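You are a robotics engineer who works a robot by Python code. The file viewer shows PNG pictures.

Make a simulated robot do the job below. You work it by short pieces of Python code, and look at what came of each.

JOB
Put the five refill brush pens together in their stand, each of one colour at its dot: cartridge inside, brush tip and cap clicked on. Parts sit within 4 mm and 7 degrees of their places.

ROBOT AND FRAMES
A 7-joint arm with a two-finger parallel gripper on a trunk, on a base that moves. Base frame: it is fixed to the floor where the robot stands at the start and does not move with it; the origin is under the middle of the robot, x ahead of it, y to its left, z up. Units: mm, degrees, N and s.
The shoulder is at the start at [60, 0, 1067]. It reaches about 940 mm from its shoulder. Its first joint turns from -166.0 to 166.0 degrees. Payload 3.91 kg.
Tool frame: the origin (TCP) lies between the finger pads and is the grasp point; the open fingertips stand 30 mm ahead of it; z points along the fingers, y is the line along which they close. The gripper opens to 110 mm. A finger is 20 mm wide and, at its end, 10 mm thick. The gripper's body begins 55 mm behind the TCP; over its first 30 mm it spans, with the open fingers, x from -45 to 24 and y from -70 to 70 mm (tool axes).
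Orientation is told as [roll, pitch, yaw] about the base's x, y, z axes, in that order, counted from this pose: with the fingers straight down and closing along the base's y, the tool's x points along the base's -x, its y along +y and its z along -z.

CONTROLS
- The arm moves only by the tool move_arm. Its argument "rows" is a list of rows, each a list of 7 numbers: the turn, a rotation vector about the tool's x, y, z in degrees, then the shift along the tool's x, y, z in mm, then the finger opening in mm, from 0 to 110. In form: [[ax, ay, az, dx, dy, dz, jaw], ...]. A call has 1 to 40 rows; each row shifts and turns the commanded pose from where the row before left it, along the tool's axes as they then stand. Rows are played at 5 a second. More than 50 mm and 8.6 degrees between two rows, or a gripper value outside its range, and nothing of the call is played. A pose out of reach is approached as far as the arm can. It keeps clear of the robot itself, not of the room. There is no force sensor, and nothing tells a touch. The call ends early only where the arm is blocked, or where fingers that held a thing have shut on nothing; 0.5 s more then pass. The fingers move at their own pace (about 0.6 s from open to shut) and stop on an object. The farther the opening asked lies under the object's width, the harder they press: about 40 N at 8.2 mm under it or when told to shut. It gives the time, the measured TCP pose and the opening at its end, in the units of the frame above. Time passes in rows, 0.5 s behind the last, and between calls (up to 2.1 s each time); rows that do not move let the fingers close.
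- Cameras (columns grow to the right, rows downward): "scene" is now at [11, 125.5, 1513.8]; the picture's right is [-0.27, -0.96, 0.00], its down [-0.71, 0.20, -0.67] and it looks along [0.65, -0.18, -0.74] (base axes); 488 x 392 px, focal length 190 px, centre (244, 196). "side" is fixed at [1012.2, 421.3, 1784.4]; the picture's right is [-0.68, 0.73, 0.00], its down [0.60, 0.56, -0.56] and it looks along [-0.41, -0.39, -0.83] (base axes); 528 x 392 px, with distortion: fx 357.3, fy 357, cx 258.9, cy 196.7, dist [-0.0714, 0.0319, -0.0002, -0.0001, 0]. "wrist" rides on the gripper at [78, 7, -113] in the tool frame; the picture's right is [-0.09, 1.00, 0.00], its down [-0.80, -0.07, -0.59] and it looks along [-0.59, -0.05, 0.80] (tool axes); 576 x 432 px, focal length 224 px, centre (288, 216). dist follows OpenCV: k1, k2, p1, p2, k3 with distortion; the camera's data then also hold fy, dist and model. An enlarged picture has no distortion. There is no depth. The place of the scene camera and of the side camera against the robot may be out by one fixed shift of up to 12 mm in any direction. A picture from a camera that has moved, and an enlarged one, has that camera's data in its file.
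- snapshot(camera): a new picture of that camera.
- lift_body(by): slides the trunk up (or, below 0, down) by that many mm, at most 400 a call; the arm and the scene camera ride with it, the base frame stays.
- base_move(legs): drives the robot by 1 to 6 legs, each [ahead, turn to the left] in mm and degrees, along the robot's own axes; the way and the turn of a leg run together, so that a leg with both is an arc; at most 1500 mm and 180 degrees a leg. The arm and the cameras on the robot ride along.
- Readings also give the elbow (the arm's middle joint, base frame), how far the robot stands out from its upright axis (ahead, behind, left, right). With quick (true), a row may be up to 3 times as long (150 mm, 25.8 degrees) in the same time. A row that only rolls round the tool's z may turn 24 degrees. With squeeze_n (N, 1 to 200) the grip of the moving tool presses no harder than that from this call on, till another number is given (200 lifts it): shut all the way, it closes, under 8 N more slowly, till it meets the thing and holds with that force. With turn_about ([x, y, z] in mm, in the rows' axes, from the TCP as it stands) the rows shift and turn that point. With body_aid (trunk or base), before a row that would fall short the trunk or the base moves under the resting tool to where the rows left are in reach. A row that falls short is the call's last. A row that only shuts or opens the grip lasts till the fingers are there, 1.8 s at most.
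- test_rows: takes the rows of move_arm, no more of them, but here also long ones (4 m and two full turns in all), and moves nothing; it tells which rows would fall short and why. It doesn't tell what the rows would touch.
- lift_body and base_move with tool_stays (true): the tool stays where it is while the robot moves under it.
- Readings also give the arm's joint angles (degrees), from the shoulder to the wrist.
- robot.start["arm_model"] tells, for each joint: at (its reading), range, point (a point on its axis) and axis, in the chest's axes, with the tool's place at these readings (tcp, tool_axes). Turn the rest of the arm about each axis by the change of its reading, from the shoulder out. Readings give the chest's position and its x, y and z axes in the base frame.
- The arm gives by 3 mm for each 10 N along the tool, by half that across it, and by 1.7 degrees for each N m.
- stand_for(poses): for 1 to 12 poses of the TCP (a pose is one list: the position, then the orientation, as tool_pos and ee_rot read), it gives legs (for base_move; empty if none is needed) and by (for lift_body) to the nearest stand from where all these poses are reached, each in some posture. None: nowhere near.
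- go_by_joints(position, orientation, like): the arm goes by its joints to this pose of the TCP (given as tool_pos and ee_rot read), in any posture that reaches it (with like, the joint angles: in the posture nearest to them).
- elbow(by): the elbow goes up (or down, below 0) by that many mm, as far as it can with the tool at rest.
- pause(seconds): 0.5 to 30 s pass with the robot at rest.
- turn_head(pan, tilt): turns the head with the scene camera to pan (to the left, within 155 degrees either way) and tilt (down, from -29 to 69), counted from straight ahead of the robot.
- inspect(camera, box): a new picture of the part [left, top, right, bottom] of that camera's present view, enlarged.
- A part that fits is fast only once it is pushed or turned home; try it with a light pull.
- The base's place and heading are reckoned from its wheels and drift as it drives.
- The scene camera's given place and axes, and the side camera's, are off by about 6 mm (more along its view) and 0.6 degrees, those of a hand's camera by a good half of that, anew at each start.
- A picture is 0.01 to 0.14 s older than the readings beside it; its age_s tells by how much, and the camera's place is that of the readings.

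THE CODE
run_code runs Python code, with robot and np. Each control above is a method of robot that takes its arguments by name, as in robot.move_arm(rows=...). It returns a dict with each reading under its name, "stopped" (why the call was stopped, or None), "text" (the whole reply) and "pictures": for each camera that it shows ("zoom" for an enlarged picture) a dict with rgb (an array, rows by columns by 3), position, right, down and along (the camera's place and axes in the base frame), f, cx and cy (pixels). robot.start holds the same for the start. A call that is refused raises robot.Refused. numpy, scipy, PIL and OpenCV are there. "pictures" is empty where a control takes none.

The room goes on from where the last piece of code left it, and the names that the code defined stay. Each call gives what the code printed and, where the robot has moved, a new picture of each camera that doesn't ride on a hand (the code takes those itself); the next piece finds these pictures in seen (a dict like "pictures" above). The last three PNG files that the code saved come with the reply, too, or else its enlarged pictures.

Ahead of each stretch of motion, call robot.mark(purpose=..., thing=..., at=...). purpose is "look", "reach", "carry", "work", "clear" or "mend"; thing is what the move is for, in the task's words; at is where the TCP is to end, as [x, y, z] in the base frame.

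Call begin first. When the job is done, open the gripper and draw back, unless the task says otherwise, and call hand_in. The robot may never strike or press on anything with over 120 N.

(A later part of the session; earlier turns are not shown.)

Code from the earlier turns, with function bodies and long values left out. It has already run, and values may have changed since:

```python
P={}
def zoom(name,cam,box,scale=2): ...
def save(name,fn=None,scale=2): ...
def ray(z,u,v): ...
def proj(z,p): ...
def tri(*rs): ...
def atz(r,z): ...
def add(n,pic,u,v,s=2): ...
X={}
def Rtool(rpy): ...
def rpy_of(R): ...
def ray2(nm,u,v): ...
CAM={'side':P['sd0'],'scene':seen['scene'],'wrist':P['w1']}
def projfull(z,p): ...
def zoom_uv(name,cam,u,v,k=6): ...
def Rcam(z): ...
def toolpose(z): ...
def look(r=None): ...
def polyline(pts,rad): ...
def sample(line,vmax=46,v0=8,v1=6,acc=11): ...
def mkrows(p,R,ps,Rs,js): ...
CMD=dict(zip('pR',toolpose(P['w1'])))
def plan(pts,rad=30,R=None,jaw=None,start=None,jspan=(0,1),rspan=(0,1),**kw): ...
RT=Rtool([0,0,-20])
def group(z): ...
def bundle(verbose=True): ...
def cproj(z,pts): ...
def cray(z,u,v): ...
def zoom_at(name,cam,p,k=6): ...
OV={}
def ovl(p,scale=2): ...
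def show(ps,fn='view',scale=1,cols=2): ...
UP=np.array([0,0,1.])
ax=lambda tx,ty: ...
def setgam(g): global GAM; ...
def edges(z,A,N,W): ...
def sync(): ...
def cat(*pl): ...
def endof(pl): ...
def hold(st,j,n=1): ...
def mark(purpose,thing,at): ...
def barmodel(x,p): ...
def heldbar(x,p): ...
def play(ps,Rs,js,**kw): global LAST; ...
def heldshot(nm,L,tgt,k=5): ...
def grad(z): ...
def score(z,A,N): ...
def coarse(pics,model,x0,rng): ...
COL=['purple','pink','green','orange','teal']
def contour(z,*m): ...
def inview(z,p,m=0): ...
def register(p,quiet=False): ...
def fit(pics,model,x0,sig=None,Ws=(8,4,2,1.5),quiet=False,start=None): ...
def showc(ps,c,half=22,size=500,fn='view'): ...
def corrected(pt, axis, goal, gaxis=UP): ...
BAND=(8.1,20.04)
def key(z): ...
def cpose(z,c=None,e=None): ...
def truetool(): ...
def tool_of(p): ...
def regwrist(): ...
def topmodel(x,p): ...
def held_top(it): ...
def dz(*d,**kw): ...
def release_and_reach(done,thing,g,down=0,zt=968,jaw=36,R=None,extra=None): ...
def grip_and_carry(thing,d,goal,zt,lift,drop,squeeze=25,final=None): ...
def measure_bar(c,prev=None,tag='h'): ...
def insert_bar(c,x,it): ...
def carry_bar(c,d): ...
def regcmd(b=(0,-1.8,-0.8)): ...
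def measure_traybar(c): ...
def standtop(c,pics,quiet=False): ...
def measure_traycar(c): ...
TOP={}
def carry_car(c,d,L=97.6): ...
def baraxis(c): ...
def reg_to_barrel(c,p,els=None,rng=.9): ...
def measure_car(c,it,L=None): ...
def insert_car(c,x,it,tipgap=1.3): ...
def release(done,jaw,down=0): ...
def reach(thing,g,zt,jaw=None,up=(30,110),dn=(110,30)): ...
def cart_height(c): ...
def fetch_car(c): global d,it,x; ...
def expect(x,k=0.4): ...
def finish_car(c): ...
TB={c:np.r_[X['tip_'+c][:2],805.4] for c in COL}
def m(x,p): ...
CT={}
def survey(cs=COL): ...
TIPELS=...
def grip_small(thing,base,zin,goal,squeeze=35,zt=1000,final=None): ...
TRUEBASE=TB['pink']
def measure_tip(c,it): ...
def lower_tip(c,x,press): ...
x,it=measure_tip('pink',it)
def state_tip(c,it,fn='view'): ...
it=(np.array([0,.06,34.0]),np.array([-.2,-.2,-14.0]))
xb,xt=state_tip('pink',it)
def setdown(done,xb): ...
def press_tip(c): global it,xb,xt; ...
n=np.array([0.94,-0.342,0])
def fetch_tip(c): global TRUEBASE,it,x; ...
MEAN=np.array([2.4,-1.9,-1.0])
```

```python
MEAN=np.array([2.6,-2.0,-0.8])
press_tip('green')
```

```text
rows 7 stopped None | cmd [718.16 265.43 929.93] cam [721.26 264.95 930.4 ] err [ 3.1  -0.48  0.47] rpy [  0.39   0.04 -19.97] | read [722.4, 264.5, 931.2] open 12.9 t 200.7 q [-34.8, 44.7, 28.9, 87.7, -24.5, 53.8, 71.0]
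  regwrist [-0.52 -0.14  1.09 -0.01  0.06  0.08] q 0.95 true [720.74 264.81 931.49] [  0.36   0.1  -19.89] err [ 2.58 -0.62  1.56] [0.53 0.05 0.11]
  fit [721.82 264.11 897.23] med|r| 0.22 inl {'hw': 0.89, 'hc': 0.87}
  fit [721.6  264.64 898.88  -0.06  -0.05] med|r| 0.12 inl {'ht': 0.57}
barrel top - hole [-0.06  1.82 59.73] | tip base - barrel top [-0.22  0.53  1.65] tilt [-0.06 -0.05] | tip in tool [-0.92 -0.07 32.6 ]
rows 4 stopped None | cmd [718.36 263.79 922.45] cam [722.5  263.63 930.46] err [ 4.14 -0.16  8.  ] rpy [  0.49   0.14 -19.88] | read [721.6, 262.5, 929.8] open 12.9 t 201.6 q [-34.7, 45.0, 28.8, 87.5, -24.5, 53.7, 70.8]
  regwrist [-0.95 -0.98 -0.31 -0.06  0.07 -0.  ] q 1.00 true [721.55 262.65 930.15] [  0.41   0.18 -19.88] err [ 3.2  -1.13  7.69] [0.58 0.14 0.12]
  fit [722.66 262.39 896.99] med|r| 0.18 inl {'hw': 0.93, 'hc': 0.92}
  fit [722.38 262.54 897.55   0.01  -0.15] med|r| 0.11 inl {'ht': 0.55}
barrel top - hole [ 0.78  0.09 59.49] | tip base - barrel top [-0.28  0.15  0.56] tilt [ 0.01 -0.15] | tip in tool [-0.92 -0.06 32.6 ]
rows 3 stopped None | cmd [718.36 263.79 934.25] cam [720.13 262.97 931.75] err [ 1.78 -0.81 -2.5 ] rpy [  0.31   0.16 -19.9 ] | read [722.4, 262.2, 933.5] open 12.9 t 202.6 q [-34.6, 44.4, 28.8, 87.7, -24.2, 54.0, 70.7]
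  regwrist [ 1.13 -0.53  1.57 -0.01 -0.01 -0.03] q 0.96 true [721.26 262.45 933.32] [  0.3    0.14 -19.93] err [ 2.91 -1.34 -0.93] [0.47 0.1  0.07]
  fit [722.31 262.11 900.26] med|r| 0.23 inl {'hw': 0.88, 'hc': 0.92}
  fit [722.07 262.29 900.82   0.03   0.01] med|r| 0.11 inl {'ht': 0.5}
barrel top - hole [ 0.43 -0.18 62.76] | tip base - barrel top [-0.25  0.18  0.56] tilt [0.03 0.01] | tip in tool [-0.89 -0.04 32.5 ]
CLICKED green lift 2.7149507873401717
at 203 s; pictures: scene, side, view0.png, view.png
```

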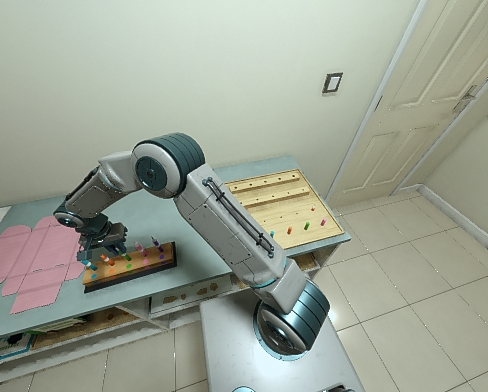

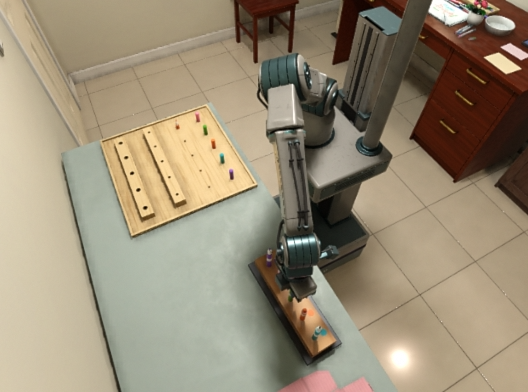

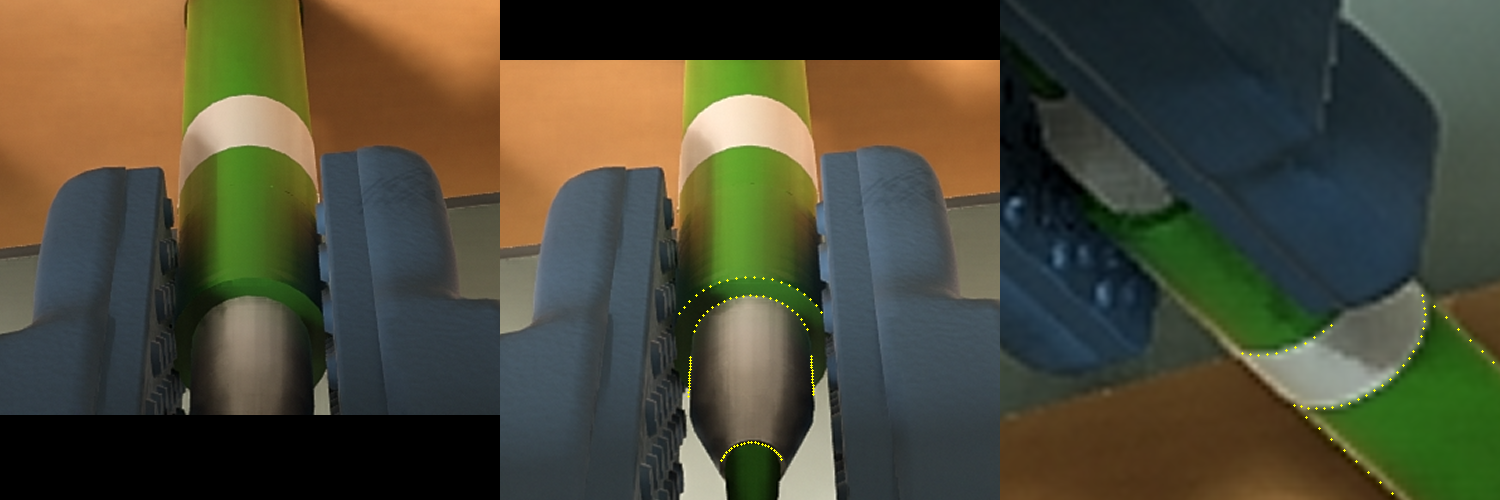

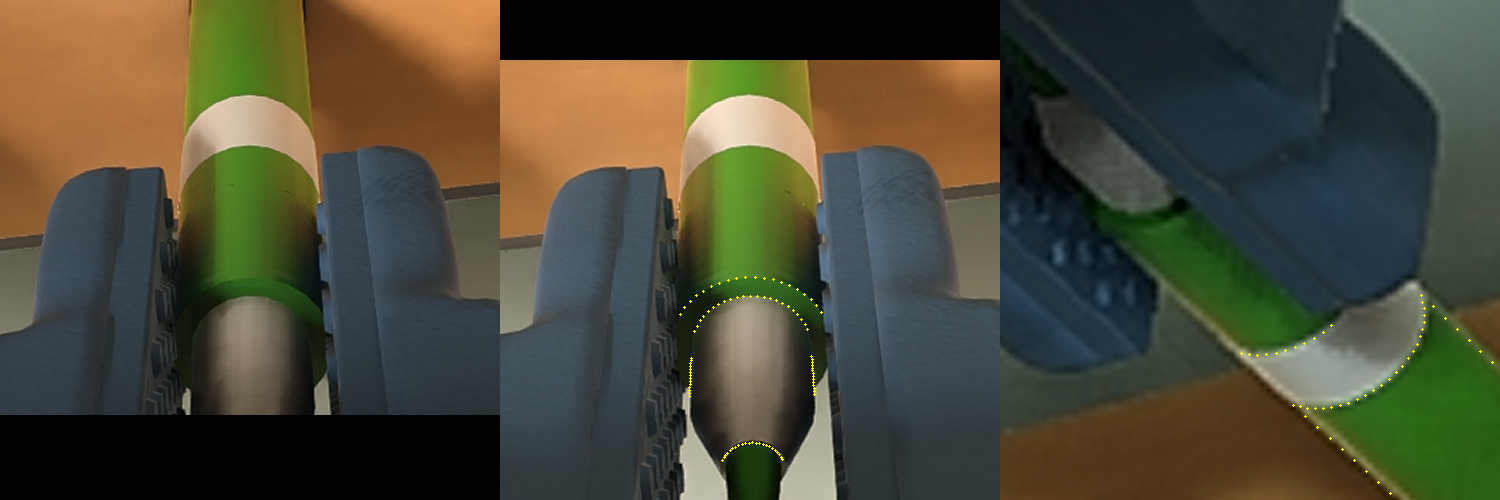

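```python
setdown('green brush tip',xt)
MEAN=np.array([2.7,-1.6,-1.0])
fetch_tip('orange')
```

```text
rows 3 stopped None | cmd [718.36 263.79 930.18] cam [720.65 262.75 929.71] err [ 2.29 -1.03 -0.47] rpy [  0.28   0.19 -19.9 ] | read [722.6, 262.1, 931.1] open 36.0 t 203.4 q [-34.7, 44.7, 28.7, 87.9, -24.4, 53.5, 70.8]
rows 26 stopped None | cmd [ 487.7  -496.01  844.3 ] cam [ 490.95 -499.65  840.26] err [ 3.25 -3.64 -4.04] rpy [  0.01   0.18 -19.97] | read [493.1, -500.1, 841.5] open 36.0 t 209.0 q [47.3, 43.6, 9.2, 103.4, -11.5, 33.9, -31.3]
  fit [ 488.78 -497.18  804.55] med|r| 0.21 inl {'g': 0.8}
tip in tool [ 2.77  1.57 35.71]
orange top-hole [ 0.24 -0.12 60.04] cart-top [ 0.27 -0.1  13.79] q 0.88 0.69
true err [ 5.47 -4.06 -3.2 ] move [-0.78  1.23 -2.8 ]
rows 2 stopped None | cmd [ 486.91 -494.78  841.5 ] cam [ 490.1  -498.29  838.78] err [ 3.19 -3.52 -2.72] rpy [  0.3    0.06 -19.89] | read [490.2, -498.0, 839.3] open 13.1 t 210.1 q [47.7, 43.7, 9.4, 103.9, -11.3, 33.6, -31.6]
rows 27 stopped None | cmd [737.38 318.78 951.  ] cam [743.11 317.91 948.42] err [ 5.73 -0.88 -2.58] rpy [  0.35   0.03 -19.87] | read [743.9, 318.6, 948.6] open 13.0 t 216.0 q [-40.8, 49.8, 28.2, 73.8, -23.9, 61.9, 71.3]
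  regwrist [-0.83 -0.39  0.79  0.    0.07 -0.04] q 0.97 true [742.29 317.52 949.21] [  0.33   0.09 -19.92] err [ 4.91 -1.26 -1.79] [0.33 0.09 0.08]
  to barrel hw [-0.19  0.14] q 0.83
  to barrel hc [-0.08 -0.1 ] q 0.84
  fit [742.27 317.72 916.46  -0.32  -0.56] med|r| 0.15 inl {'hw': 0.91, 'hc': 0.6, 'ht': 0.63}
offset to barrel [ 2.41  0.46 18.92] to cart [2.14 0.56 5.13] tilt [-0.32 -0.56] barrel tilt [ 0.19 -0.09] in tool [ 0.26  0.06 32.75] [  0.43  -0.19 -15.25]
at 216 s; pictures: scene, side, view2.png, view.png
```

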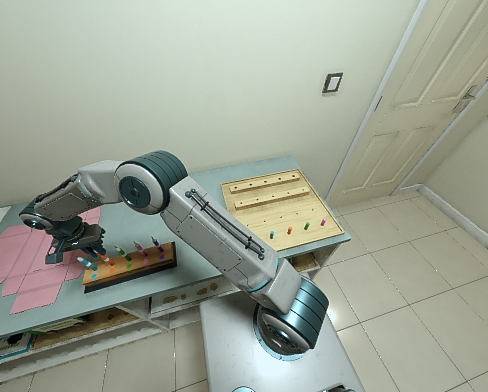

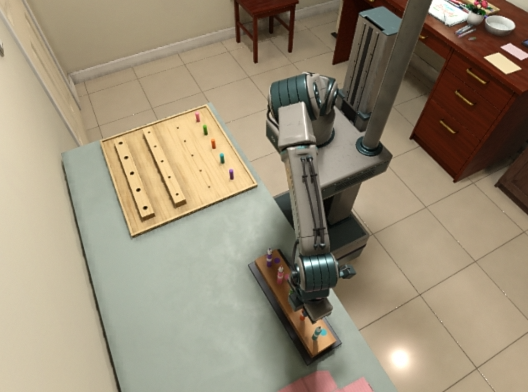

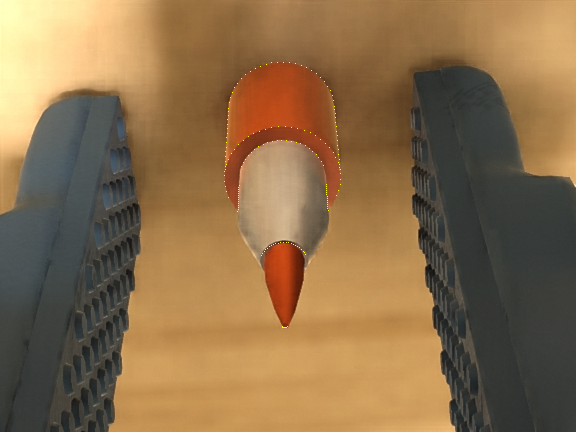

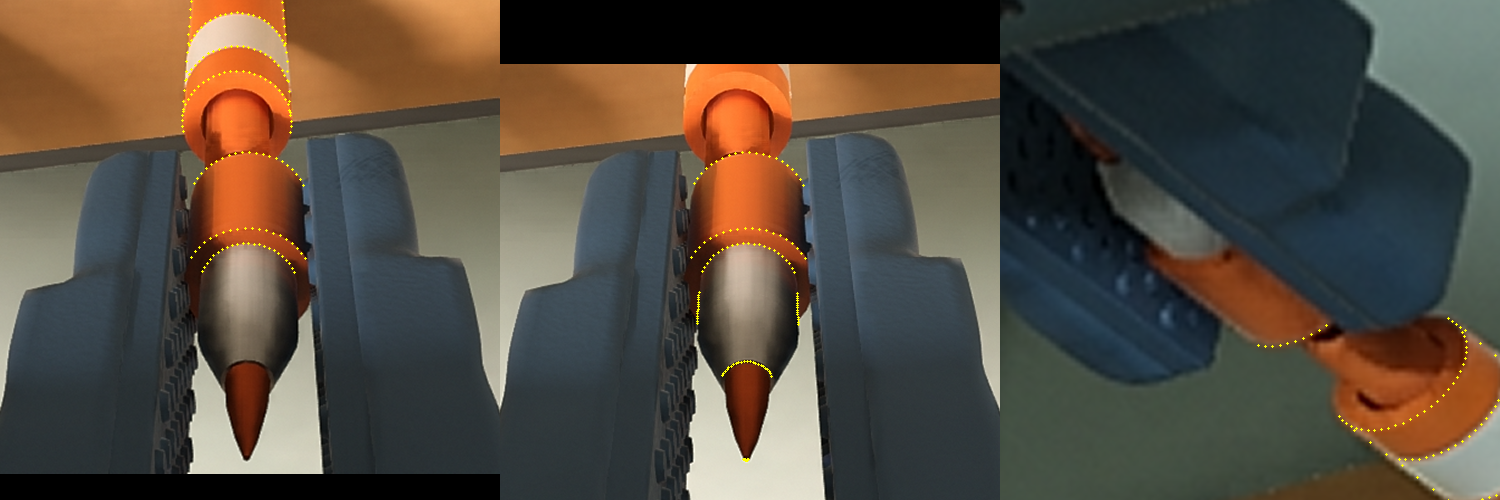

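```python
MEAN=np.array([3.3,-1.7,-1.4])
press_tip('orange')
```

```text
rows 7 stopped None | cmd [735.95 318.85 931.37] cam [740.13 318.07 931.99] err [ 4.18 -0.78  0.61] rpy [ -0.2   0.1 -20. ] | read [740.7, 318.5, 932.2] open 13.0 t 217.5 q [-41.3, 51.0, 27.5, 74.4, -24.2, 60.6, 71.8]
  regwrist [-0.55 -0.15  0.03  0.03  0.03  0.06] q 0.97 true [739.58 317.92 932.02] [ -0.18   0.14 -19.94] err [ 3.63 -0.93  0.65] [ 0.44 -0.07  0.06]
  fit [739.62 317.45 897.41] med|r| 0.20 inl {'hw': 0.96, 'hc': 0.65}
  fit [739.23 318.02 899.27  -0.08  -0.13] med|r| 0.10 inl {'ht': 0.6}
barrel top - hole [-0.    0.06 59.91] | tip base - barrel top [-0.39  0.58  1.86] tilt [-0.08 -0.13] | tip in tool [ 0.29  0.08 32.75]
rows 4 stopped None | cmd [736.23 318.4  923.2 ] cam [740.86 316.9  929.92] err [ 4.63 -1.5   6.71] rpy [  0.17   0.12 -19.98] | read [741.7, 316.5, 931.5] open 13.0 t 218.5 q [-41.2, 51.1, 27.4, 74.5, -24.2, 60.1, 71.6]
  regwrist [-0.99 -0.24  0.52 -0.    0.06  0.06] q 0.97 true [739.87 316.66 930.44] [  0.14   0.18 -19.92] err [ 3.64 -1.74  7.24] [ 0.76 -0.04  0.08]
  fit [739.83 316.73 897.07] med|r| 0.20 inl {'hw': 0.96, 'hc': 0.73}
  fit [739.56 316.94 897.74  -0.14  -0.34] med|r| 0.14 inl {'ht': 0.62}
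barrel top - hole [ 0.21 -0.66 59.57] | tip base - barrel top [-0.27  0.21  0.66] tilt [-0.14 -0.34] | tip in tool [ 0.29  0.08 32.7 ]
rows 3 stopped None | cmd [736.23 318.4  935.14] cam [740.66 316.96 933.79] err [ 4.43 -1.44 -1.35] rpy [ -0.06   0.16 -19.93] | read [741.5, 317.9, 935.6] open 13.0 t 219.4 q [-41.1, 50.5, 27.4, 74.7, -23.9, 60.6, 71.5]
  regwrist [-0.98 -0.    0.24  0.02  0.05  0.03] q 0.98 true [739.68 316.95 934.03] [ -0.05   0.22 -19.9 ] err [ 3.45 -1.45 -1.11] [0.57 0.01 0.1 ]
  fit [739.51 316.91 900.73] med|r| 0.24 inl {'hw': 0.85, 'hc': 0.61}
  fit [739.29 317.12 901.37  -0.    -0.04] med|r| 0.18 inl {'ht': 0.62}
barrel top - hole [-0.11 -0.48 63.23] | tip base - barrel top [-0.22  0.21  0.64] tilt [-0.   -0.04] | tip in tool [ 0.3   0.05 32.66]
CLICKED orange lift 3.1778048594954953
at 219 s; pictures: scene, side, view0.png, view.png
```

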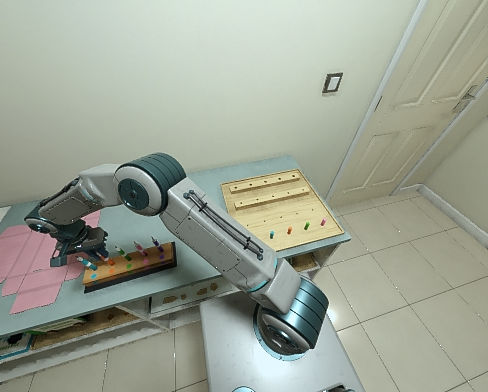

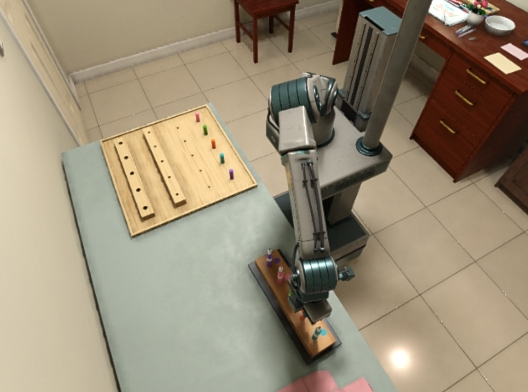

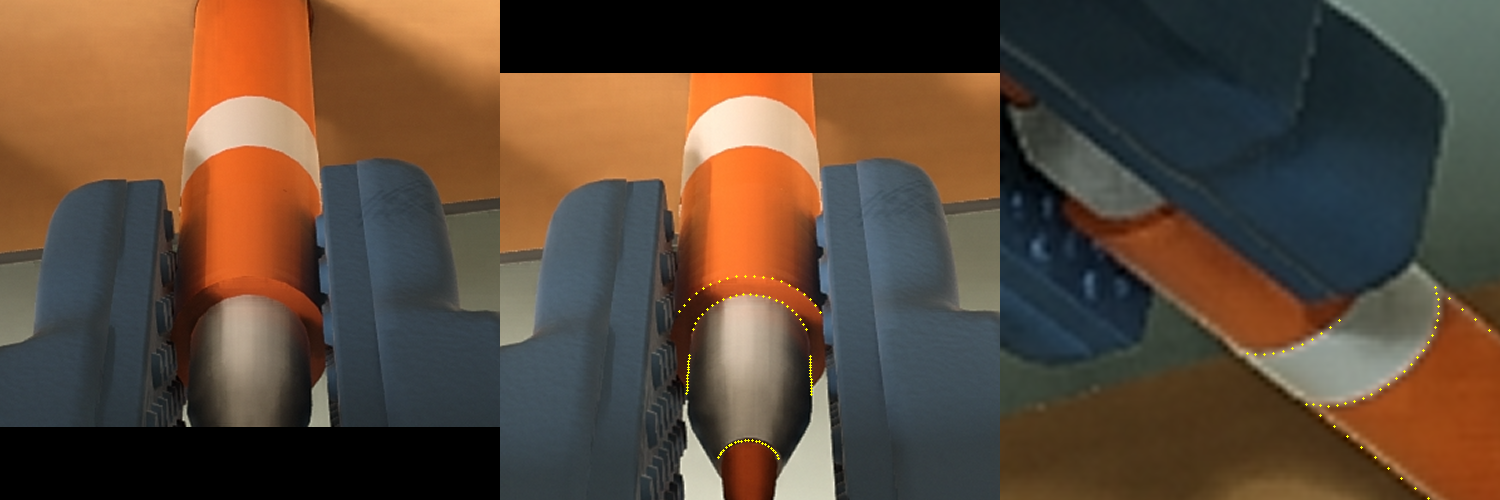

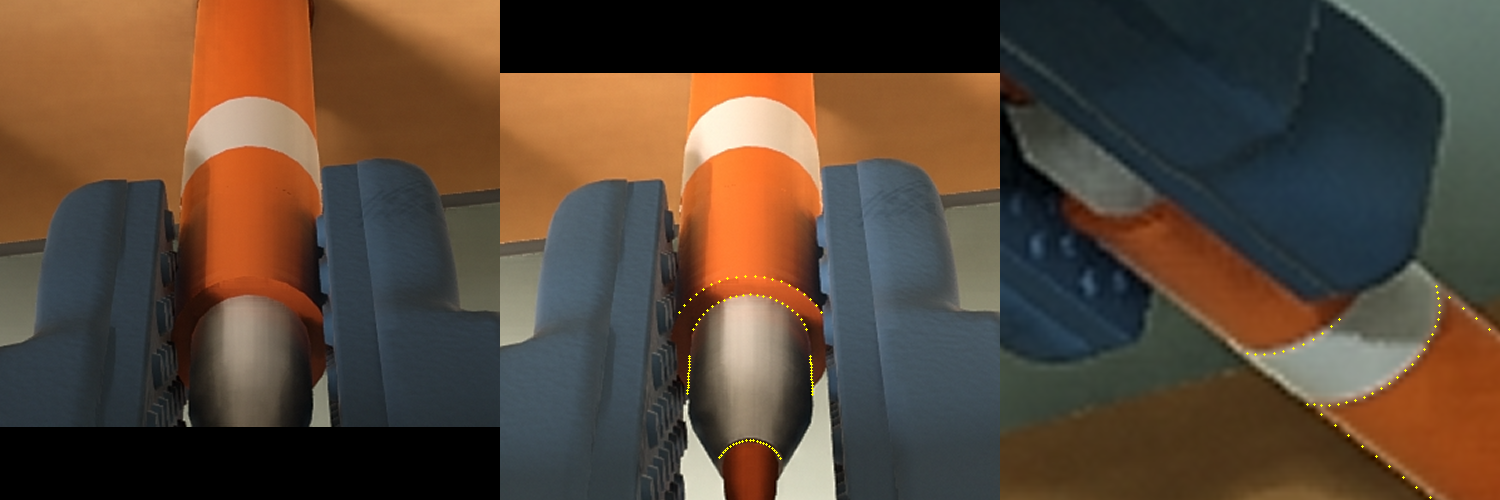

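```python
setdown('orange brush tip',xt)
CB={c:np.r_[X['cap_'+c][:2],805.4] for c in COL}
MEAN=np.array([3.4,-1.8,-1.4])
g=np.r_[CB['purple'][:2],848]-MEAN+[-.7,.3,.8]
a=plan([[*CMD['p'][:2],1020],[*g[:2],1020],g],rad=[(30,110),(110,90)],R=RT,v0=10,v1=4,acc=9)
tx=robot.test_rows(rows=mkrows(CMD['p'],CMD['R'],*a))['text']; print(tx)
assert tx.startswith('every')
reach('purple cap',g,1020,jaw=36,dn=(110,90))
OV.clear()
zoom_at('g_purple','wrist',CB['purple']+[0,0,22],5.5); zoom_at('g_teal','wrist',CB['teal']+[0,0,22],5)
def m(x,p):
    c=p[2:]; r,h,r2,h2=x[3:7]
    return CB[c]+x[:3],UP,[('c',0,r,-85,85),('s',1,19,r),('s',20,h-1,r),('c',h,r,-110,110),('c',h2,r2,0,354)]
pics=['g_purple','g_teal']; x0=[0,0,0,7.4,40.4,5.8,42]
xs=coarse(pics,m,x0,[(0,3.3,.3),(1,3.3,.3),(2,2,1)])
x=fit(pics,m,x0,sig=[2,2,2,.3,1,.5,.2],Ws=(5,3,2,1.5),start=xs)
show(pics,scale=1.4); print(tool_of(CB['purple']+x[:3])); xg=CB['purple']+x[:3]
```

```text
rows 3 stopped None | cmd [736.23 318.4  930.52] cam [740.79 317.34 928.98] err [ 4.56 -1.06 -1.54] rpy [ -0.14   0.18 -19.92] | read [741.1, 315.7, 931.6] open 35.8 t 220.4 q [-41.2, 50.8, 27.2, 74.8, -24.0, 60.2, 71.6]
every row is in reach
rows 20 stopped None | cmd [ 517.71 -165.88  850.2 ] cam [ 522.65 -167.31  847.34] err [ 4.93 -1.43 -2.86] rpy [  0.08   0.11 -19.77] | read [522.2, -167.1, 847.6] open 35.8 t 224.8 q [8.5, 26.6, 7.2, 143.2, -16.3, 11.0, 13.7]
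  fit [ 0.72  0.23 -0.64  7.26 40.58  5.5  42.27] med|r| 0.30 inl {'g_purple': 0.61, 'g_teal': 0.54}
[-0.12 -0.52 42.58]
at 225 s; pictures: scene, side, view.png
```

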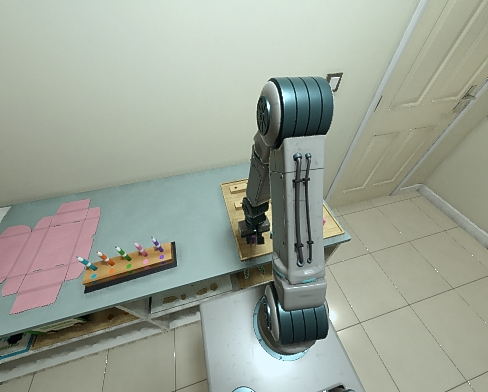

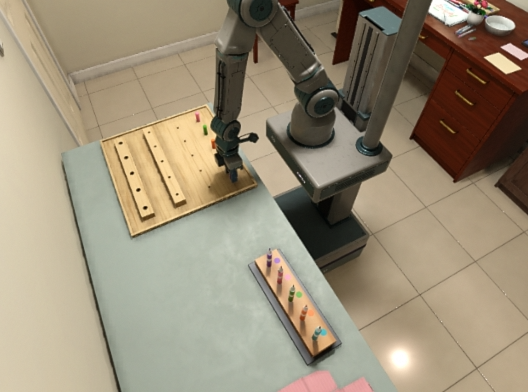

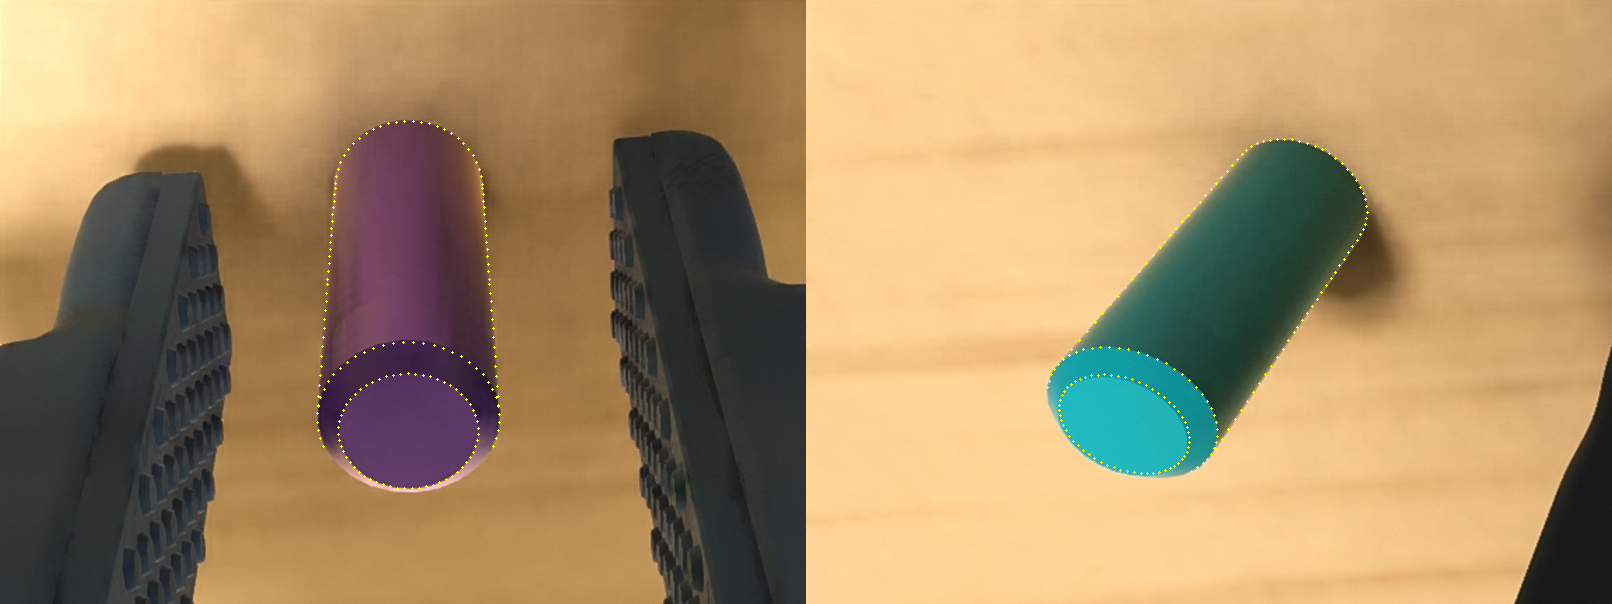

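```python
CAPELS=[('c',0,7.25,-85,85),('s',1,19,7.25),('s',20,39.5,7.25),('c',40.55,7.25,0,354),('c',42.25,5.5,0,354)]
def survey2(cs=COL):
    CAM['scene']=robot.snapshot(camera='scene')['pictures']['scene']
    for c in cs:
        h=X['hole_'+c]; t0=h+[0,0,50]; zoom_at('a','scene',t0,6); zoom_at('b','side',t0,6); register('a',1); register('b',1)
        m=lambda x,p:(x[:3],np.r_[(x[:2]-h[:2])/75,1],[('c',17.95,5.2,-70,70),('c',36,2.5,-70,70),('c',-BAND[0],7.02,-70,70),('c',-BAND[1],7.02,-70,70),('s',-50,-20,6.97),('s',-20,16,6.97)])
        x0=[*h[:2],897.55]; xs=coarse(['a','b'],m,x0,[(0,1.5,.3),(1,1.5,.3)]); TOP[c]=fit(['a','b'],m,x0,sig=[2,2,2],Ws=(3,2,1.5),start=xs,quiet=True)
        print(c,'top-hole',TOP[c]-h,'q %.2f'%fit.q)
survey2()
def measure_cap(c,it):
    OV.clear(); regwrist(); pp=heldshot('h',it[0][2],TOP[c],5)
    els=[('c',17.95,5.2,-70,70),('c',17.95,7,-70,70),('c',-BAND[0],7.02,-70,70),('c',-BAND[1],7.02,-70,70),('s',-45,16,6.97)]
    use=[p for p in pp[:2] if reg_to_barrel(c,p,els)]
    tp,R=truetool(); T=P['hw'].get('_t',0); zoom_at('ht','wrist',tp-[0,0,18],5.5); P['ht']['_t']=T
    def m(x,p):
        els={'w':[('c',0,7.25,-70,70)],'c':[('c',0,7.2,-80,40),('s',1,8,7.2,(-1,))],'t':[('c',0,7.25,-70,70),('c',40.55,7.25,-60,60),('c',40.55,7.25,125,235),('c',42.25,5.5,0,354)]}[p[-1]]
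        return x[:3],ax(x[3],x[4]),els
    b0,t0=it; b=tp+R@b0+T; d=R@(t0-b0); x0=np.array([*b,*np.degrees(d[:2]/d[2])]); al=use+['ht']
    xs=coarse(al,m,x0,[(0,2.4,.3),(1,1.2,.3),(2,2,.5)])
    x=fit(al,m,x0,sig=[2,2,1.5,.4,.4],Ws=(5,3,2,1.5),start=xs)
    it=(tool_of(x[:3]-T),tool_of(x[:3]-T+ax(x[3],x[4])*42))
    print('offset to collar top',x[:3]-TOP[c]-18*baraxis(c),'tilt',x[3:5],'barrel tilt',np.degrees(baraxis(c)[:2]),'in tool',*it)
    showc(['hw','ht','hc'],x[:3]+[0,0,0],half=34); return x,it
def carry_cap(c,xg):
    global TRUEBASE,x,it
    t=TOP[c]+28*baraxis(c); TRUEBASE=CB[c]; zin=float(np.clip(tool_of(xg)[2],41,44))
    grip_small(c+' cap',xg,zin,np.r_[t[:2],947.5+zin]-MEAN,zt=1035,final=[*t[:2],915.5+zin])
    x,it=measure_cap(c,(np.array([0,0,zin]),np.array([0,0,zin-42])))
carry_cap('purple',xg)
```

```text
purple top-hole [ 0.13  0.08 60.3 ] q 0.83
pink top-hole [-0.15 -0.08 60.21] q 0.78
green top-hole [ 0.4   0.29 60.25] q 0.79
orange top-hole [ 0.31 -0.21 60.27] q 0.82
teal top-hole [ 0.34 -0.18 60.15] q 0.81
true err [ 4.22 -1.66 -2.22] move [ 0.29 -0.37 -0.41]
rows 1 stopped None | cmd [ 518.   -166.25  849.79] cam [ 522.99 -167.16  847.28] err [ 4.99 -0.91 -2.5 ] rpy [  0.06   0.08 -19.76] | read [522.5, -166.9, 847.5] open 13.6 t 225.9 q [8.4, 26.6, 7.1, 143.2, -16.3, 11.0, 13.8]
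rows 16 stopped None | cmd [683.13 154.   991.48] cam [685.76 152.68 990.22] err [ 2.63 -1.32 -1.26] rpy [  0.32   0.03 -19.93] | read [687.8, 152.6, 992.0] open 13.6 t 229.6 q [-19.5, 29.2, 33.1, 104.5, -19.5, 51.8, 61.3]
  regwrist [ 0.62  0.01  0.68  0.05 -0.04 -0.02] q 1.00 true [686.38 152.69 990.9 ] [  0.38   0.01 -19.95] err [ 3.25 -1.31 -0.58] [0.38 0.01 0.05]
  to barrel hw [-0.4   0.11] q 0.87
  to barrel hc [-0.16 -0.12] q 0.77
  fit [686.22 153.   949.08   0.13  -0.33] med|r| 0.24 inl {'hw': 0.91, 'hc': 0.47, 'ht': 0.54}
offset to collar top [-0.29  0.81 33.27] tilt [ 0.13 -0.33] barrel tilt [0.1  0.06] in tool [ 0.66 -0.07 41.82] [ 0.49  0.02 -0.18]
at 230 s; pictures: scene, side, view.png
```

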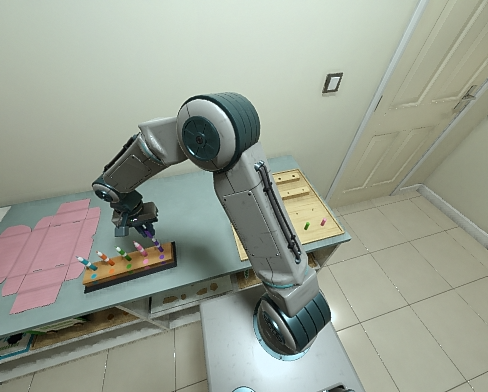

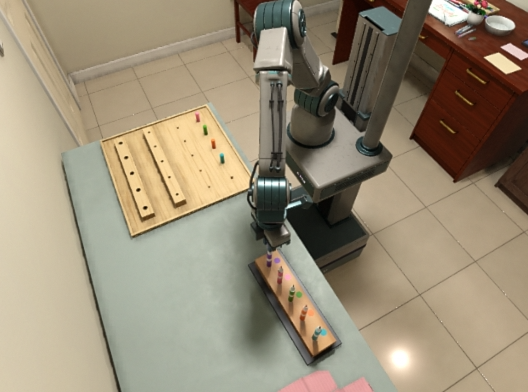

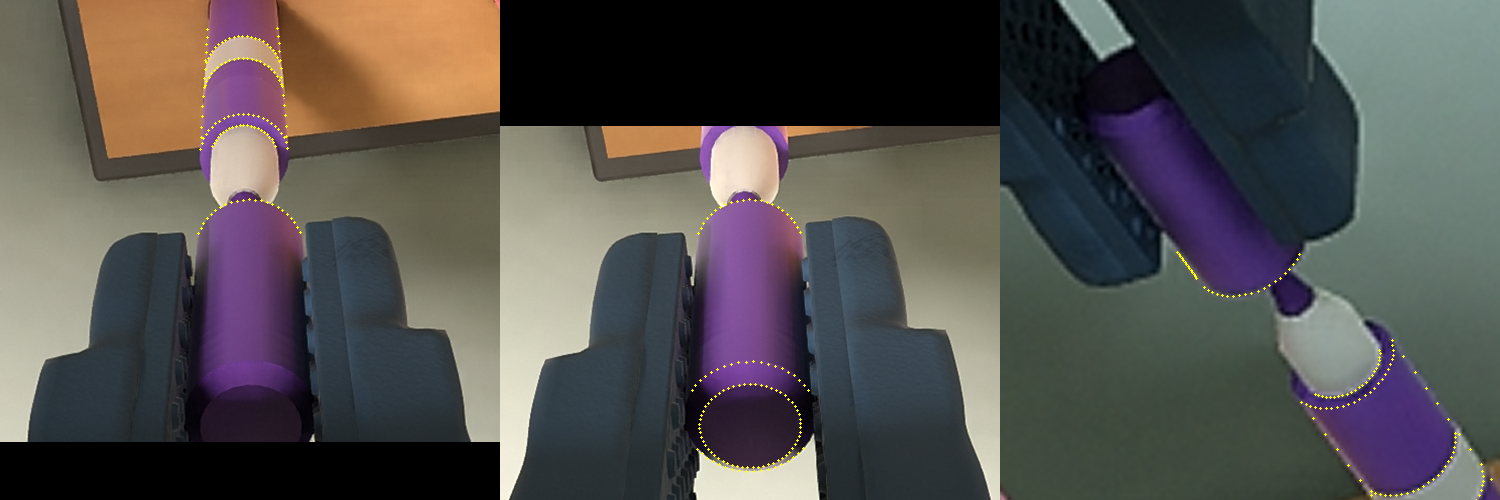

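```python
ZC=915.55
def lower_cap(c,x,press=0.5):
    y=expect(x,0.5); tp,R=truetool(); y[2]+=0.5*(MEAN-(tp-CMD['p']))[2]
    g2=np.r_[((TOP[c]+22*baraxis(c))*.6+X['hole_'+c]*.4)[:2],ZC]
    q,Q=corrected(y[:3],ax(y[3],y[4]),g2,baraxis(c)*[.5,.5,1])
    ps=[q+[0,0,s] for s in (29,24,18.5,13.5,9,5,2,-press)]
    play(ps,[Q]*len(ps),[0]*len(ps))
def state_cap(c,it,fn='view'):
    OV.clear(); regwrist(); tp,R=truetool(); h=X['hole_'+c]
    zoom_at('hw','wrist',tp-[0,0,65],6); zoom_at('ht','wrist',tp-[0,0,18],5.5)
    CAM['scene']=robot.snapshot(camera='scene')['pictures']['scene']; zoom_at('hc','scene',h+[0,0,40],6); register('hc',1); ok=fit.q>0.5; OV.clear()
    mb=lambda x,p:(x[:3],np.r_[(x[:2]-h[:2])/75,1],[('c',-BAND[0],7.02,-70,70),('c',-BAND[1],7.02,-70,70),('s',-55,-22,6.98),('s',-20,5,6.98)])
    pics=['hw']+(['hc'] if ok else []); b=tp+R@it[0]
    x0=[*b[:2],897.55]; xs=coarse(pics,mb,[*b[:2],899.5],[(0,.9,.3),(1,.9,.3),(2,4,.4)]); xb=fit(pics,mb,x0,sig=[1,1,5],Ws=(3,2,1.5),start=xs)
    mt=lambda x,p:(x[:3],ax(x[3],x[4]),[('c',0,7.25,-70,70),('c',40.55,7.25,-60,60),('c',40.55,7.25,125,235),('c',42.25,5.5,0,354)])
    d=R@(it[1]-it[0]); x0=np.array([*b,*np.degrees(d[:2]/d[2])]); xs=coarse(['ht'],mt,x0,[(1,.6,.3),(2,3,.25)])
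    xt=fit(['ht'],mt,x0,sig=[.15,.3,2,.15,.4],Ws=(3,2,1.5),start=xs)
    col=xb+18*np.r_[(xb[:2]-h[:2])/75,1]
    print('barrel top - hole',xb-h,'| cap base - collar top',xt[:3]-col,'z over seat %.2f'%(xt[2]-ZC),'tilt',xt[3:],'| cap in tool',tool_of(xt[:3]))
    OV['hw']=[]; showc(['hw','ht','hc'],col,half=32,fn=fn); return col,xt
lower_cap('purple',x)
xb,xt=state_cap('purple',it)
```

```text
rows 8 stopped None | cmd [683.23 153.65 957.86] cam [686.23 150.81 956.74] err [ 3.   -2.84 -1.13] rpy [  0.1   -0.04 -19.94] | read [687.5, 151.6, 958.6] open 13.6 t 231.4 q [-20.0, 32.4, 32.5, 106.2, -22.7, 47.9, 63.8]
  regwrist [-0.08  0.11  1.38  0.07  0.01  0.03] q 1.00 true [686.15 150.92 958.12] [  0.16  -0.   -19.91] err [ 2.93 -2.73  0.26] [0.47 0.2  0.09]
  fit [685.67 151.62 897.8 ] med|r| 0.29 inl {'hw': 0.64, 'hc': 0.84}
  fit [685.5  151.19 916.34   0.23  -0.1 ] med|r| 0.18 inl {'ht': 0.56}
barrel top - hole [-0.69 -0.47 60.3 ] | cap base - collar top [ 0.   -0.31  0.53] z over seat 0.79 tilt [ 0.23 -0.1 ] | cap in tool [ 0.7  -0.08 41.78]
at 231 s; pictures: scene, side, view.png
```

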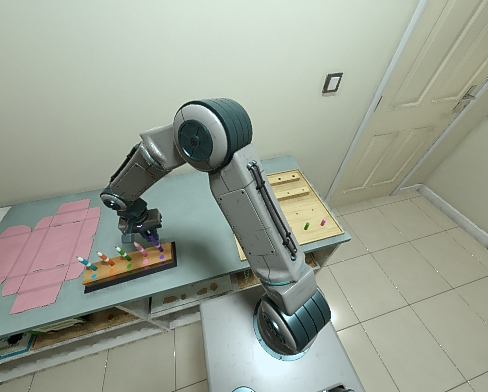

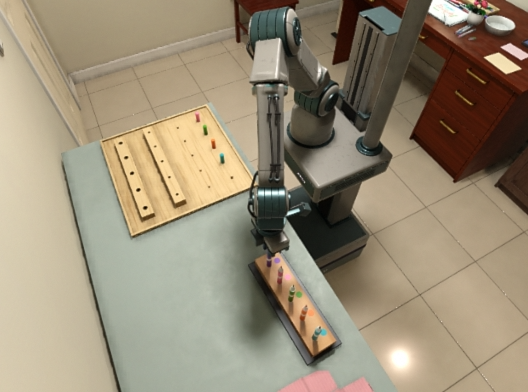

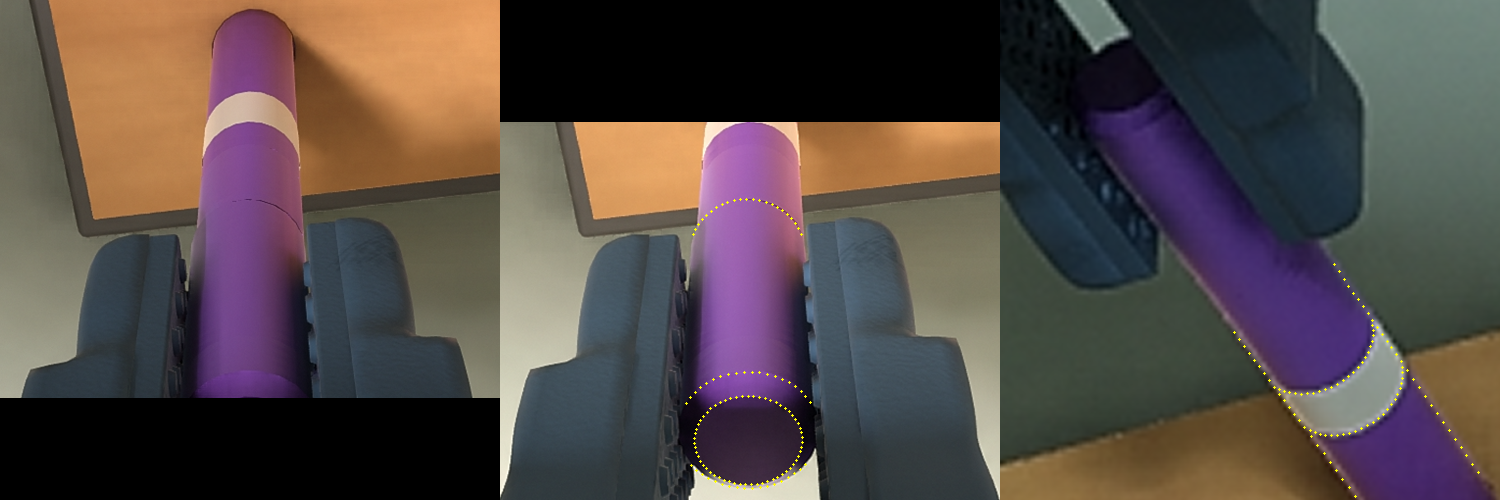

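```python
def press_cap(c):
    global xb,xt
    gap=xt[:3]-xb
    assert xt[2]-ZC<2.8 and np.linalg.norm(gap[:2])<1.6
    h=X['hole_'+c]; e=truetool()[0]-CMD['p']; D=xt[2]-ZC+8.5-(e[2]-MEAN[2])
    q=CMD['p']+np.r_[0.7*(h-xt[:3])[:2],0]; mark('work',c+' cap',q-[0,0,D])
    play([q-[0,0,D*s] for s in (0.1,0.35,0.68,1)],[CMD['R']]*4,[0]*4)
    xb,xt=state_cap(c,it,'view0')
    assert abs(xt[2]-ZC)<0.8
    e=truetool()[0]-CMD['p']; D=e[2]-MEAN[2]+3.3; q=CMD['p']; mark('work',c+' cap',q+[0,0,D])
    play([q+[0,0,D*s] for s in (.45,.8,1)],[CMD['R']]*3,[0]*3)
    xb,xt=state_cap(c,it); gap=xt[:3]-xb
    assert abs(gap[2]+gap@n/0.42)<0.9 and xb[2]-ZC>1.3
    print('CLICKED',c,'pen lift',xb[2]-ZC)
MEAN=np.array([3.3,-1.9,-1.1])
press_cap('purple')
```

```text
rows 4 stopped None | cmd [683.82 154.28 949.93] cam [687.9  153.91 956.65] err [ 4.07 -0.37  6.72] rpy [  0.11  -0.05 -19.86] | read [689.7, 152.5, 957.8] open 13.6 t 232.6 q [-20.4, 32.8, 32.3, 105.7, -22.9, 48.1, 63.9]
  regwrist [-0.48 -1.27  0.89  0.03  0.02 -0.03] q 0.96 true [687.42 152.64 957.55] [  0.13  -0.02 -19.89] err [ 3.6  -1.64  7.61] [0.43 0.18 0.1 ]
  fit [686.93 152.77 897.43] med|r| 0.24 inl {'hw': 0.67, 'hc': 0.82}
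  fit [686.79 152.88 915.75   0.22  -0.06] med|r| 0.22 inl {'ht': 0.5}
barrel top - hole [ 0.58  0.68 59.93] | cap base - collar top [-0.28 -0.05  0.32] z over seat 0.20 tilt [ 0.22 -0.06] | cap in tool [ 0.68 -0.08 41.79]
rows 3 stopped None | cmd [683.82 154.28 961.95] cam [687.01 152.8  961.89] err [ 3.19 -1.48 -0.05] rpy [ -0.03   0.01 -19.85] | read [687.9, 151.8, 960.3] open 13.6 t 233.7 q [-20.2, 32.2, 32.5, 105.7, -22.3, 48.7, 63.5]
  regwrist [ 0.   -0.37 -0.19  0.02  0.   -0.09] q 0.98 true [687.01 152.43 961.71] [ -0.01   0.01 -19.94] err [ 3.19 -1.85 -0.24] [0.29 0.21 0.06]
  fit [686.63 152.41 901.38] med|r| 0.21 inl {'hw': 0.66, 'hc': 0.83}
  fit [686.35 152.58 919.92   0.27   0.07] med|r| 0.19 inl {'ht': 0.53}
barrel top - hole [ 0.28  0.32 63.88] | cap base - collar top [-0.36  0.09  0.53] z over seat 4.37 tilt [0.27 0.07] | cap in tool [ 0.67 -0.08 41.79]
CLICKED purple pen lift 3.8337754258773202
at 234 s; pictures: scene, side, view0.png, view.png
```

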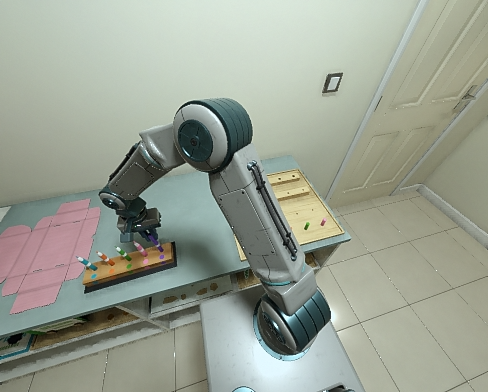

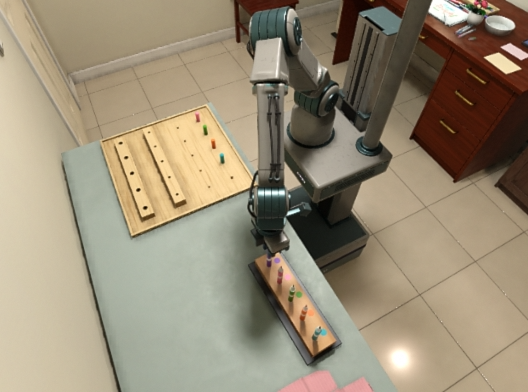

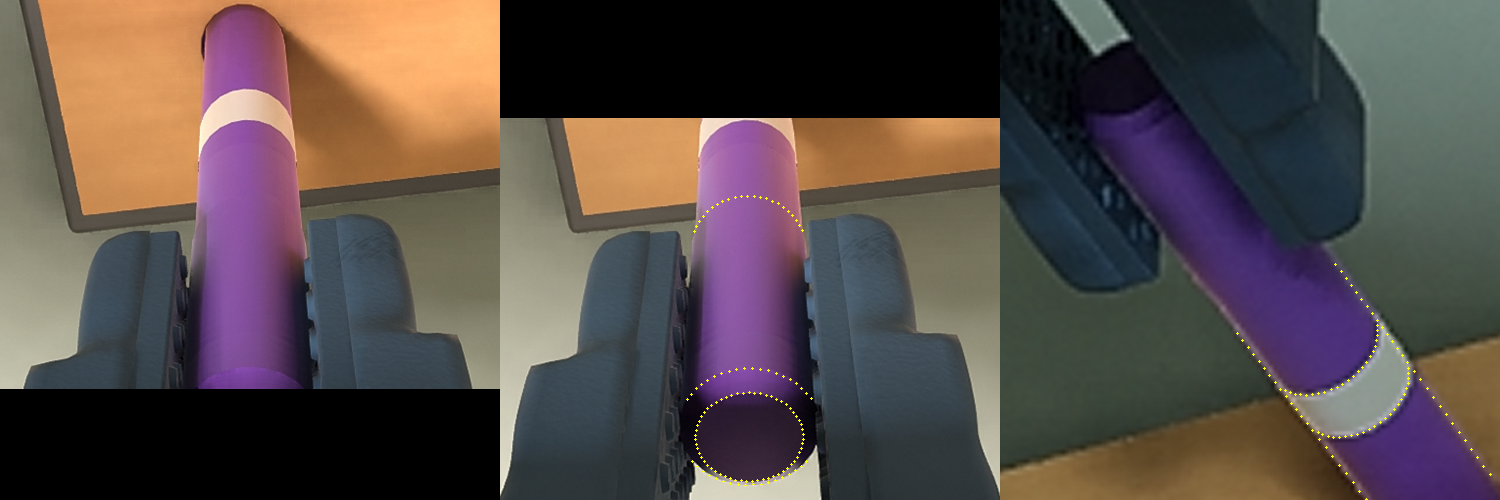

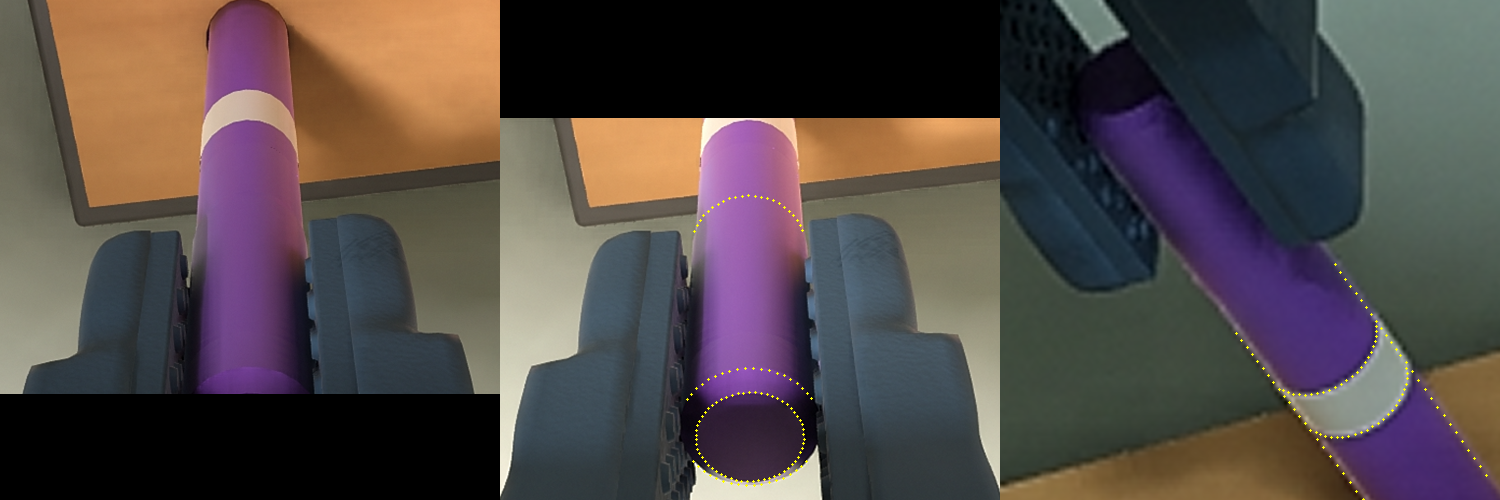

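```python
def setdown_cap(c): release(c+' cap',36,down=xt[2]-ZC+0.6)
def fetch_cap(c):
    reach(c+' cap',np.r_[CB[c][:2],848]-MEAN+[-.7,.3,.8],1032,jaw=36,dn=(110,95))
    OV.clear(); zoom_at('g','wrist',CB[c]+[0,0,22],5.5)
    m=lambda x,p:(x[:3],UP,CAPELS); xs=coarse(['g'],m,CB[c],[(0,3.6,.3),(1,3.6,.3),(2,2,1)])
    xg=fit(['g'],m,CB[c],sig=[2,2,2],Ws=(4,3,2,1.5),start=xs); print('cap in tool',tool_of(xg)); show(['g'],scale=1,fn='view2')
    assert fit.q>0.45 and np.linalg.norm(tool_of(xg)[:2])<5
    survey2([c]); carry_cap(c,xg)
setdown_cap('purple'); fetch_cap('teal')
```

```text
rows 3 stopped None | cmd [683.82 154.28 956.98] cam [687.74 151.14 954.88] err [ 3.92 -3.14 -2.1 ] rpy [ -0.16  -0.12 -19.88] | read [687.7, 152.4, 956.4] open 35.9 t 234.6 q [-20.5, 32.6, 32.1, 105.9, -22.8, 48.0, 63.8]
rows 18 stopped None | cmd [ 490.12 -240.84  849.9 ] cam [ 492.09 -241.5   847.35] err [ 1.97 -0.67 -2.55] rpy [  0.21  -0.13 -19.74] | read [493.6, -242.4, 848.4] open 35.9 t 238.7 q [22.9, 27.1, 6.8, 141.4, -13.6, 12.0, -3.9]
  fit [ 492.36 -242.47  805.78] med|r| 0.48 inl {'g': 0.56}
cap in tool [-0.48 -0.97 41.57]
teal top-hole [ 0.31 -0.14 60.2 ] q 0.81
true err [ 3.74 -1.23 -2.93] move [ 0.48 -0.63 -0.92]
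rows 2 stopped None | cmd [ 490.6  -241.47  848.98] cam [ 493.33 -241.99  845.9 ] err [ 2.73 -0.53 -3.08] rpy [  0.24  -0.17 -19.84] | read [494.5, -243.0, 847.9] open 13.6 t 239.8 q [22.8, 27.4, 6.6, 141.2, -13.6, 11.9, -3.8]
rows 23 stopped None | cmd [754.52 374.17 990.17] cam [759.62 372.31 988.96] err [ 5.1  -1.86 -1.21] rpy [  0.19  -0.21 -19.75] | read [760.0, 372.0, 989.4] open 13.6 t 244.9 q [-45.6, 56.1, 32.5, 55.2, -27.5, 74.9, 72.5]
  regwrist [-1.35  0.34  0.44  0.03  0.11 -0.09] q 0.99 true [758.27 372.65 989.4 ] [  0.18  -0.09 -19.83] err [ 3.75 -1.52 -0.77] [ 0.18 -0.09  0.17]
  to barrel hw [-0.43  0.29] q 0.65
  to barrel hc [ 0.18 -0.26] q 0.82
  fit [758.64 372.49 948.34   0.32  -0.31] med|r| 0.19 inl {'hw': 0.87, 'hc': 0.91, 'ht': 0.4}
offset to collar top [ 0.86  0.2  32.65] tilt [ 0.32 -0.31] barrel tilt [ 0.24 -0.1 ] in tool [ 0.17 -0.03 41.06] [-0.2  -0.03 -0.94]
at 245 s; pictures: scene, side, view2.png, view.png
```

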